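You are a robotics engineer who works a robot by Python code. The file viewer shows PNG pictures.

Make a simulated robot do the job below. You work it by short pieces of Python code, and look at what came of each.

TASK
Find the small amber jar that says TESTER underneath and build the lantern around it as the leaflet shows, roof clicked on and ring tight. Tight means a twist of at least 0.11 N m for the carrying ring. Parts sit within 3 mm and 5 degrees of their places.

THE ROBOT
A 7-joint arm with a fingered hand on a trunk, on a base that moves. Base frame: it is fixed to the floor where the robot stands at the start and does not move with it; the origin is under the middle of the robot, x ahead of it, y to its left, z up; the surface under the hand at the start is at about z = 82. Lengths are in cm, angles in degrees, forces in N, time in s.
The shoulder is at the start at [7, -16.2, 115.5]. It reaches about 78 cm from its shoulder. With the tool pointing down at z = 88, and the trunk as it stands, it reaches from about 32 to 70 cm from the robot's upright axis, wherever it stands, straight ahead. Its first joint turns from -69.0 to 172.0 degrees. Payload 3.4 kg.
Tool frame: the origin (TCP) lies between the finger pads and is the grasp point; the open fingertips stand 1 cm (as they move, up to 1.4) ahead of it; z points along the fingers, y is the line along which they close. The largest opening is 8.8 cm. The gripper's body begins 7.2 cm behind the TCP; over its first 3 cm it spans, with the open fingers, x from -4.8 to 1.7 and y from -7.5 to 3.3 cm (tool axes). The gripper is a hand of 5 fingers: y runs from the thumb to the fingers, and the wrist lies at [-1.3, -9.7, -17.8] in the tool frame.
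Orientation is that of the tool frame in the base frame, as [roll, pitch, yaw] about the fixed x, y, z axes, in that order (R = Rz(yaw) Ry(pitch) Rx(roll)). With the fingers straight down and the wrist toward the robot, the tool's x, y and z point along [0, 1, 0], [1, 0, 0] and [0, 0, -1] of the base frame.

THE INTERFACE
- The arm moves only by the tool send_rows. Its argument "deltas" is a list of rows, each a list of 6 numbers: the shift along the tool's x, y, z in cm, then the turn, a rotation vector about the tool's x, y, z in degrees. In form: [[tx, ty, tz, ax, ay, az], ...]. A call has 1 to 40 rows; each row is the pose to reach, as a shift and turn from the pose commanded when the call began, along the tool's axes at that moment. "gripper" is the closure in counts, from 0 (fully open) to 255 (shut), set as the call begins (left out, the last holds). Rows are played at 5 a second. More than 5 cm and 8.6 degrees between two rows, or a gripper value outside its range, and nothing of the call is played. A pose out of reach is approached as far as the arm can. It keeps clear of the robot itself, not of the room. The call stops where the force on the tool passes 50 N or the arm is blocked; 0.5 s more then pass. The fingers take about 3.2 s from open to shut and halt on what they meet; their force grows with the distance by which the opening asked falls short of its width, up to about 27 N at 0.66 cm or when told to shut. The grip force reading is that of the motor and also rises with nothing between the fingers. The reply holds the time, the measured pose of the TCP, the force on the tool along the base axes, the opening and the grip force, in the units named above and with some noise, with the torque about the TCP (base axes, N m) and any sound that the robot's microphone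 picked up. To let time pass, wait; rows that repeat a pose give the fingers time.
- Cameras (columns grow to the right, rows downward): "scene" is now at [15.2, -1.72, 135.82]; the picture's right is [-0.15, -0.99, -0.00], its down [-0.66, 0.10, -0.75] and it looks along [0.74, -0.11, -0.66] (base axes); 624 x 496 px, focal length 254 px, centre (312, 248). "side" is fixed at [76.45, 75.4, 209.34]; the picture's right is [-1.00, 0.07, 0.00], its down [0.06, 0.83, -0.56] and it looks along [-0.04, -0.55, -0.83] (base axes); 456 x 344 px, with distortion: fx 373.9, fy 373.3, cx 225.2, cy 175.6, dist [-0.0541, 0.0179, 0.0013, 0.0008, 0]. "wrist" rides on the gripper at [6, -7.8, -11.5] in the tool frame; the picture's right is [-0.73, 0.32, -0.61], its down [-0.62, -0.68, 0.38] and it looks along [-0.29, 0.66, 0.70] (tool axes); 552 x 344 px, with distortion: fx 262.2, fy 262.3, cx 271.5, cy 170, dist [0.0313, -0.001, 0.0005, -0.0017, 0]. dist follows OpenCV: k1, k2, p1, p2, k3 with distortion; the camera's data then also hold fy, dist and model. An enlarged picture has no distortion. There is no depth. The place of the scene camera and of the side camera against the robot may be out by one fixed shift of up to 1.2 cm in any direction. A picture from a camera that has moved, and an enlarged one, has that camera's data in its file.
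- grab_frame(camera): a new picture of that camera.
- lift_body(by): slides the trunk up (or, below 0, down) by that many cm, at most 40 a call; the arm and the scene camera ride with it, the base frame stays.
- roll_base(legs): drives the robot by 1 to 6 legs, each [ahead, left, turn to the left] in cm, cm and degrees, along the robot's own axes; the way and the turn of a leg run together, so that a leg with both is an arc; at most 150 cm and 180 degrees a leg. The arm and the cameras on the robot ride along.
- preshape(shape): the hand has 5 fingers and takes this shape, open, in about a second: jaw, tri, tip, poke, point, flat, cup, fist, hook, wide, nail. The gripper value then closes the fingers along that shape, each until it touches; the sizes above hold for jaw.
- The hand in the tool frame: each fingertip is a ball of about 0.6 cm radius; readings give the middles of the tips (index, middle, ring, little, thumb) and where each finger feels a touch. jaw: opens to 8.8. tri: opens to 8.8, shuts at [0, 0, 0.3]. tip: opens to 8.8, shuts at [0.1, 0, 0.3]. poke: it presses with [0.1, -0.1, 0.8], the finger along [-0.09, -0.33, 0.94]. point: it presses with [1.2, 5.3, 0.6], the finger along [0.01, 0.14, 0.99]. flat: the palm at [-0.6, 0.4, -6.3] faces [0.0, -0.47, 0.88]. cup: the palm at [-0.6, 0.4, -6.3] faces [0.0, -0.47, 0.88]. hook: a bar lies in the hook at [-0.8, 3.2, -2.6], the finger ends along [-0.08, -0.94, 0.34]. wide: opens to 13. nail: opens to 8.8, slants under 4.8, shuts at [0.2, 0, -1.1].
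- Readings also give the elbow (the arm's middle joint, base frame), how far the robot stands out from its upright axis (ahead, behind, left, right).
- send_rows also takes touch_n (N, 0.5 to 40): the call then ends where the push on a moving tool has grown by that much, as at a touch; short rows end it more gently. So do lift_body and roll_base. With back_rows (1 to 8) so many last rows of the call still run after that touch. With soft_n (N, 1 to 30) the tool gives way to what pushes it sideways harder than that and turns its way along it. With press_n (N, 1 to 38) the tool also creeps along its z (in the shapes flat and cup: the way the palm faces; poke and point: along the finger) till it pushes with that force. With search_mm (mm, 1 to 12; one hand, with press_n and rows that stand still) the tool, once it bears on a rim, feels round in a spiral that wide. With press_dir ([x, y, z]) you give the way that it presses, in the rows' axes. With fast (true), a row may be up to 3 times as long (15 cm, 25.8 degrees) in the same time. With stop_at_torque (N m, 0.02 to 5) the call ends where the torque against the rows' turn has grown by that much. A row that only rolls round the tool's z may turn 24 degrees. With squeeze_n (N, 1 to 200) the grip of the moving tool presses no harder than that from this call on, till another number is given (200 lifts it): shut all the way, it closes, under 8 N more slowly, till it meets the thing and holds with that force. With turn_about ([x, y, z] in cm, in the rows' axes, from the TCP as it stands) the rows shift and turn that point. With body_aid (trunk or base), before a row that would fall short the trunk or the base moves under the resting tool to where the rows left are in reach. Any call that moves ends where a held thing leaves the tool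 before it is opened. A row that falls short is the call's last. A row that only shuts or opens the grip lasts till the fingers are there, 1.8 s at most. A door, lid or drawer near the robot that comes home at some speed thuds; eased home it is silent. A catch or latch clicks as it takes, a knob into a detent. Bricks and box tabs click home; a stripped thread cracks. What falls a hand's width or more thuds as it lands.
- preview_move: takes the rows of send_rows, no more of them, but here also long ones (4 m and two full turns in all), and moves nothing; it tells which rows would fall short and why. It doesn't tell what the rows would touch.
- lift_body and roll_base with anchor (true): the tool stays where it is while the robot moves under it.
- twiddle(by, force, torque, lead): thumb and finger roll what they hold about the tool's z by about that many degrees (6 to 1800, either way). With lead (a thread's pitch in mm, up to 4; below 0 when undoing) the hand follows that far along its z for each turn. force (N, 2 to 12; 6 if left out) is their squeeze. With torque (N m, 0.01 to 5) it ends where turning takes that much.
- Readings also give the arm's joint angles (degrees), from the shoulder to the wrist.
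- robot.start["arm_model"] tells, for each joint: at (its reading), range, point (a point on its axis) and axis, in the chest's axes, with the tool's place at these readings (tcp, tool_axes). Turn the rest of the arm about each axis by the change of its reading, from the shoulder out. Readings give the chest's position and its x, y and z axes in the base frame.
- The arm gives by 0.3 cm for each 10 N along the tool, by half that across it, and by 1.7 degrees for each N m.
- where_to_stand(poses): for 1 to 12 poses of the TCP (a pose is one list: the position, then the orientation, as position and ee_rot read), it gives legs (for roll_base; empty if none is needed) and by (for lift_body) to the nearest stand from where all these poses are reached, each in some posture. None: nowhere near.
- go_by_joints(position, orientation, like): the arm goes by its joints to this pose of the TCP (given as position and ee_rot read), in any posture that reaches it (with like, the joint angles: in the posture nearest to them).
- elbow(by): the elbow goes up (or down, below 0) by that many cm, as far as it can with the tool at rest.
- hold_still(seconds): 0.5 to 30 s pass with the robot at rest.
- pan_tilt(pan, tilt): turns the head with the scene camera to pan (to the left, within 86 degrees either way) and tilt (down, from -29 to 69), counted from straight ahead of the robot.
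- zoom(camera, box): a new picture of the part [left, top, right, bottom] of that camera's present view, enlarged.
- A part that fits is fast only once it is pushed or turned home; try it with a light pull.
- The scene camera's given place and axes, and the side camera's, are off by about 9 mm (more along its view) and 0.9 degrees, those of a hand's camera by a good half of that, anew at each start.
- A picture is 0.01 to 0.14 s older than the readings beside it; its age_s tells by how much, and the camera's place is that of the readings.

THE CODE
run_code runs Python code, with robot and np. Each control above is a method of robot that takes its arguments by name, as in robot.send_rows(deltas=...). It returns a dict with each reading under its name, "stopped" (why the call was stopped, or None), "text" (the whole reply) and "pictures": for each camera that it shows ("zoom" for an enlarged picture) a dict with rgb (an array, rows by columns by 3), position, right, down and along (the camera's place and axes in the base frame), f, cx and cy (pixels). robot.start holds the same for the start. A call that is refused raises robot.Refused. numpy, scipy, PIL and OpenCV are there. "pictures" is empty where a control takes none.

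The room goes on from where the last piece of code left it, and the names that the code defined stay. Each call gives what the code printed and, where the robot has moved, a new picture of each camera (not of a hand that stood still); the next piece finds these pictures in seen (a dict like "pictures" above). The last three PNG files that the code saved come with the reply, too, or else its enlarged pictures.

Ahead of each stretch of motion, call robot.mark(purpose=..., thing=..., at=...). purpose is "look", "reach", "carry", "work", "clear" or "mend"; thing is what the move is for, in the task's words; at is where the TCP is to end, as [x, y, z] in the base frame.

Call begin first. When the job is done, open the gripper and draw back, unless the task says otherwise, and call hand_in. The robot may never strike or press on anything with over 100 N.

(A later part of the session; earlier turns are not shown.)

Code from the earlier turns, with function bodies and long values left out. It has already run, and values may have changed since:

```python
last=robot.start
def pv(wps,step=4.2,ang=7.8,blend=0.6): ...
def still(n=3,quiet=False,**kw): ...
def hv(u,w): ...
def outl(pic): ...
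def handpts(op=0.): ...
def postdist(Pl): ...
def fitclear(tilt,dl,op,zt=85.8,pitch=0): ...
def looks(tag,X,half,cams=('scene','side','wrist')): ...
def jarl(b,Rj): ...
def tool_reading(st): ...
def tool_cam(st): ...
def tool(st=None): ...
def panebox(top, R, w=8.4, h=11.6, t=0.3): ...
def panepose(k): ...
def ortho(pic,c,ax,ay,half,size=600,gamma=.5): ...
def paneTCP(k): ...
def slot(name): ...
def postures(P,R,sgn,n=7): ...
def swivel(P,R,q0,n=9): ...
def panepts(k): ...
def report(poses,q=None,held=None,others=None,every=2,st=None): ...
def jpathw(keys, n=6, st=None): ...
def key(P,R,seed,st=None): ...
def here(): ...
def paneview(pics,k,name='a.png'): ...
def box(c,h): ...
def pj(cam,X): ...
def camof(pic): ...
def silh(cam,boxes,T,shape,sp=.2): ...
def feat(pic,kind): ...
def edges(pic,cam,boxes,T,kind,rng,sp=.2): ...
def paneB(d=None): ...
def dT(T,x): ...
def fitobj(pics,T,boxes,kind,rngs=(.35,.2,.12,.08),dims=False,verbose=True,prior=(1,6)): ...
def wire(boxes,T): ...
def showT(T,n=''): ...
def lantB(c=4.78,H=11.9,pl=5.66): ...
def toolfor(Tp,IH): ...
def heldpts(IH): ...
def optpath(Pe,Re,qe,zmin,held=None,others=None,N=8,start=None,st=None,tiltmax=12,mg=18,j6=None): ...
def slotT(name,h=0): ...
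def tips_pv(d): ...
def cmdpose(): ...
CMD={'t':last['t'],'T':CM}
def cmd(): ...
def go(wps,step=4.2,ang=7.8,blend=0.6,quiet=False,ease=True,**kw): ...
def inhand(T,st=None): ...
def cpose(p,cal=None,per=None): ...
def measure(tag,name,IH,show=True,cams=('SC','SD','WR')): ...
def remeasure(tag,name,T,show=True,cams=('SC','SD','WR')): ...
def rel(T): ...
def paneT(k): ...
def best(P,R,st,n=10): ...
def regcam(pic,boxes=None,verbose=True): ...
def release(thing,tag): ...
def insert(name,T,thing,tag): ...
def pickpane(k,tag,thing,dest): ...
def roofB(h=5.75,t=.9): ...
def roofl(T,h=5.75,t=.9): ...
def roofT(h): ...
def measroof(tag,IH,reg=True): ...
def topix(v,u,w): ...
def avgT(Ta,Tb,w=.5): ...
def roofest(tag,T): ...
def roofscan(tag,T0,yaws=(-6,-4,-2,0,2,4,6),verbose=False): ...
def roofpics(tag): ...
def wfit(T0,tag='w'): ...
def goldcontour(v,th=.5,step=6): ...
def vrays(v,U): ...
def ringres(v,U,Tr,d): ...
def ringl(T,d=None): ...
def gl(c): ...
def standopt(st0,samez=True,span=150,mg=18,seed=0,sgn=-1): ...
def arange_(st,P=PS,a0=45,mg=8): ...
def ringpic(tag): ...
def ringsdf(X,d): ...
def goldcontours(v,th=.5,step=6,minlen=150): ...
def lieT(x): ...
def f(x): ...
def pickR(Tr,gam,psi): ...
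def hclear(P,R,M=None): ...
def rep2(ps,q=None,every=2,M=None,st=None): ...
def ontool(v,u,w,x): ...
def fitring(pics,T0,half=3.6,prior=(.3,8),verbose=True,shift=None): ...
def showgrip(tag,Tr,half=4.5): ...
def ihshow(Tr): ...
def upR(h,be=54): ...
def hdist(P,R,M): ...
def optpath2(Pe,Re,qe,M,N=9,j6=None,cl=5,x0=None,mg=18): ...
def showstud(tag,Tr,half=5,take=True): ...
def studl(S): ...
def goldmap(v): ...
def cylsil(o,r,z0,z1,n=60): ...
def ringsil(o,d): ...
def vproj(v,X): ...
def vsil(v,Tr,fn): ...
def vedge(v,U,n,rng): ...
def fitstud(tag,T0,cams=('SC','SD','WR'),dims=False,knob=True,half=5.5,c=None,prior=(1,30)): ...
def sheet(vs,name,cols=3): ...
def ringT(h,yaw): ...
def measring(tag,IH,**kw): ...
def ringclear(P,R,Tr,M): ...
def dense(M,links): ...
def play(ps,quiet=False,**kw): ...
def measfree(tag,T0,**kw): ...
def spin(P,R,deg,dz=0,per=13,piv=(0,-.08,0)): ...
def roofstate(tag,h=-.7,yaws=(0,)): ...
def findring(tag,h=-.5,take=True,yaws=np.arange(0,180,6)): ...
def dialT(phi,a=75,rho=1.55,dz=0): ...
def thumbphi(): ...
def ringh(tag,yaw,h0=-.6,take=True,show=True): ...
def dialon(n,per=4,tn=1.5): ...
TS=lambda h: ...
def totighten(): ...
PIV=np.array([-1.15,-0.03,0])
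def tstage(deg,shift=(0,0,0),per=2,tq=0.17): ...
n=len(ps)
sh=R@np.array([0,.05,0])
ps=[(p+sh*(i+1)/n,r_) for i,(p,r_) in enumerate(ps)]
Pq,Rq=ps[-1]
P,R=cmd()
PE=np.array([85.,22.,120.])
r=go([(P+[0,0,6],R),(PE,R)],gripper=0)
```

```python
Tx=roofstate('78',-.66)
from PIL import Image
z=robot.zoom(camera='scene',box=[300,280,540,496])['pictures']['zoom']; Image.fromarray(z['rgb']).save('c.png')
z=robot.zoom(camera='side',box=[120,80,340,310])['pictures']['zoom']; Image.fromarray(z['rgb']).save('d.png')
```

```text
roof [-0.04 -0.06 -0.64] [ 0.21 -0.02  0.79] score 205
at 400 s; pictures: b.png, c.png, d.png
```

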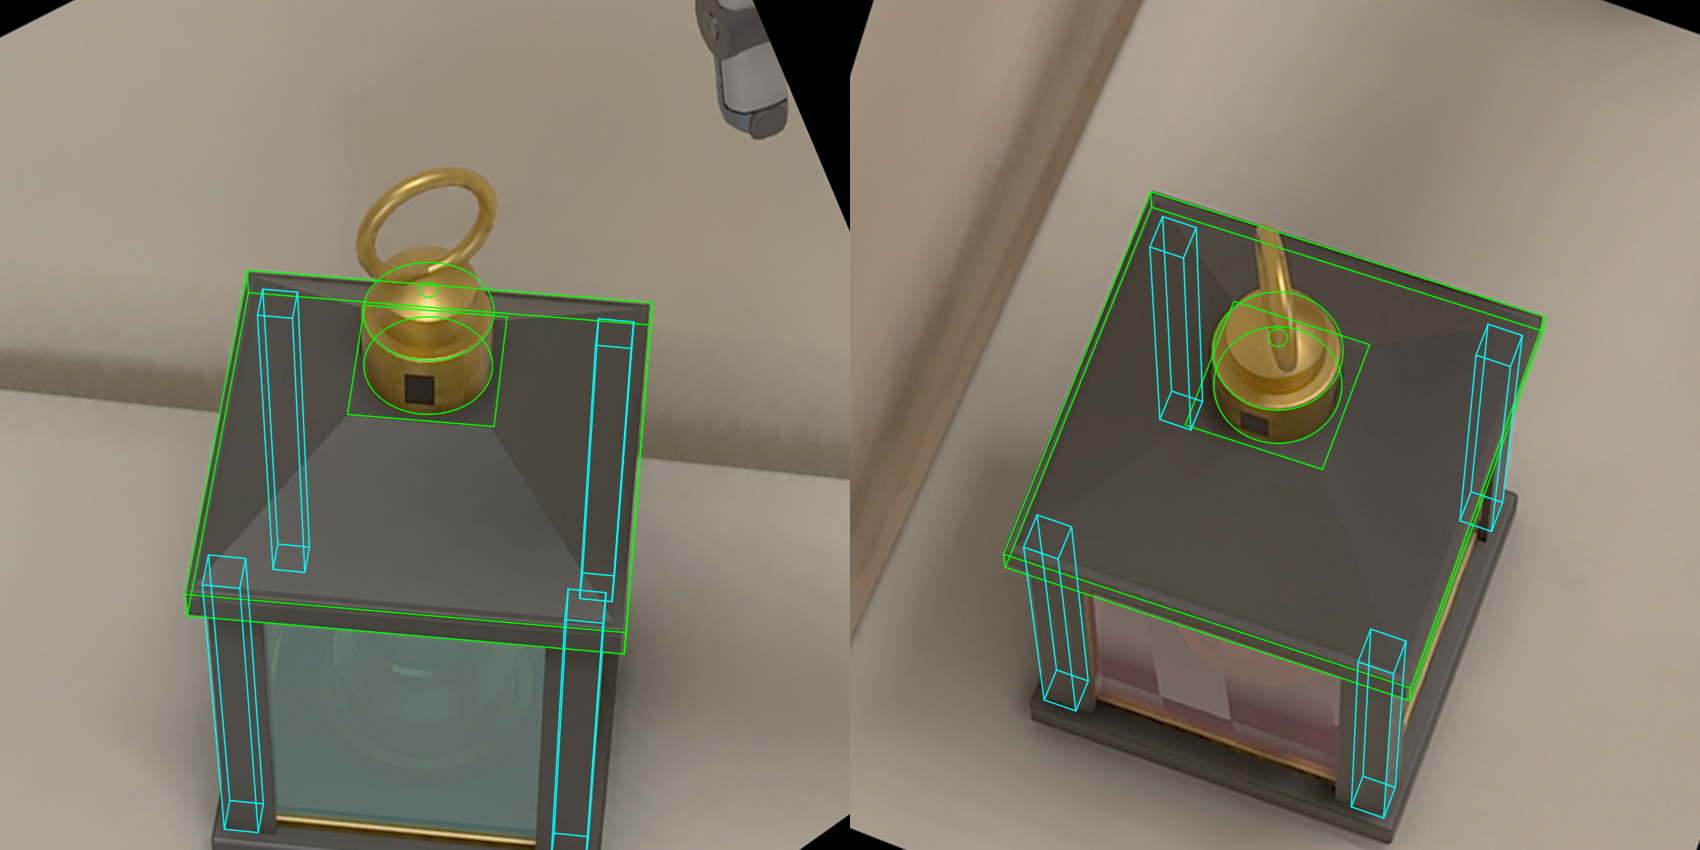

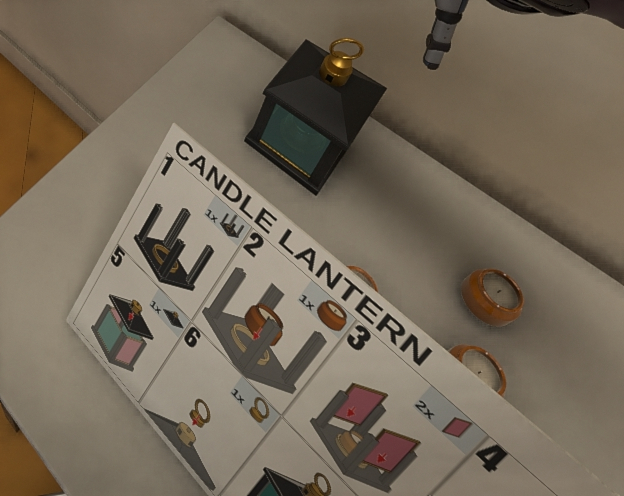

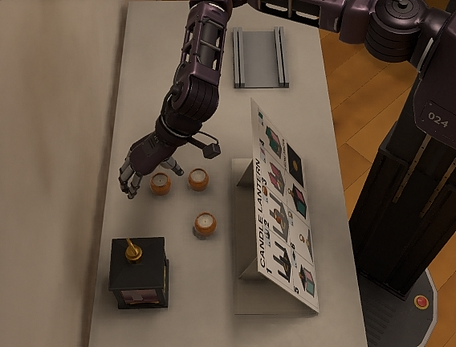

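Request:
hand_in()

```text
Handed in.
```

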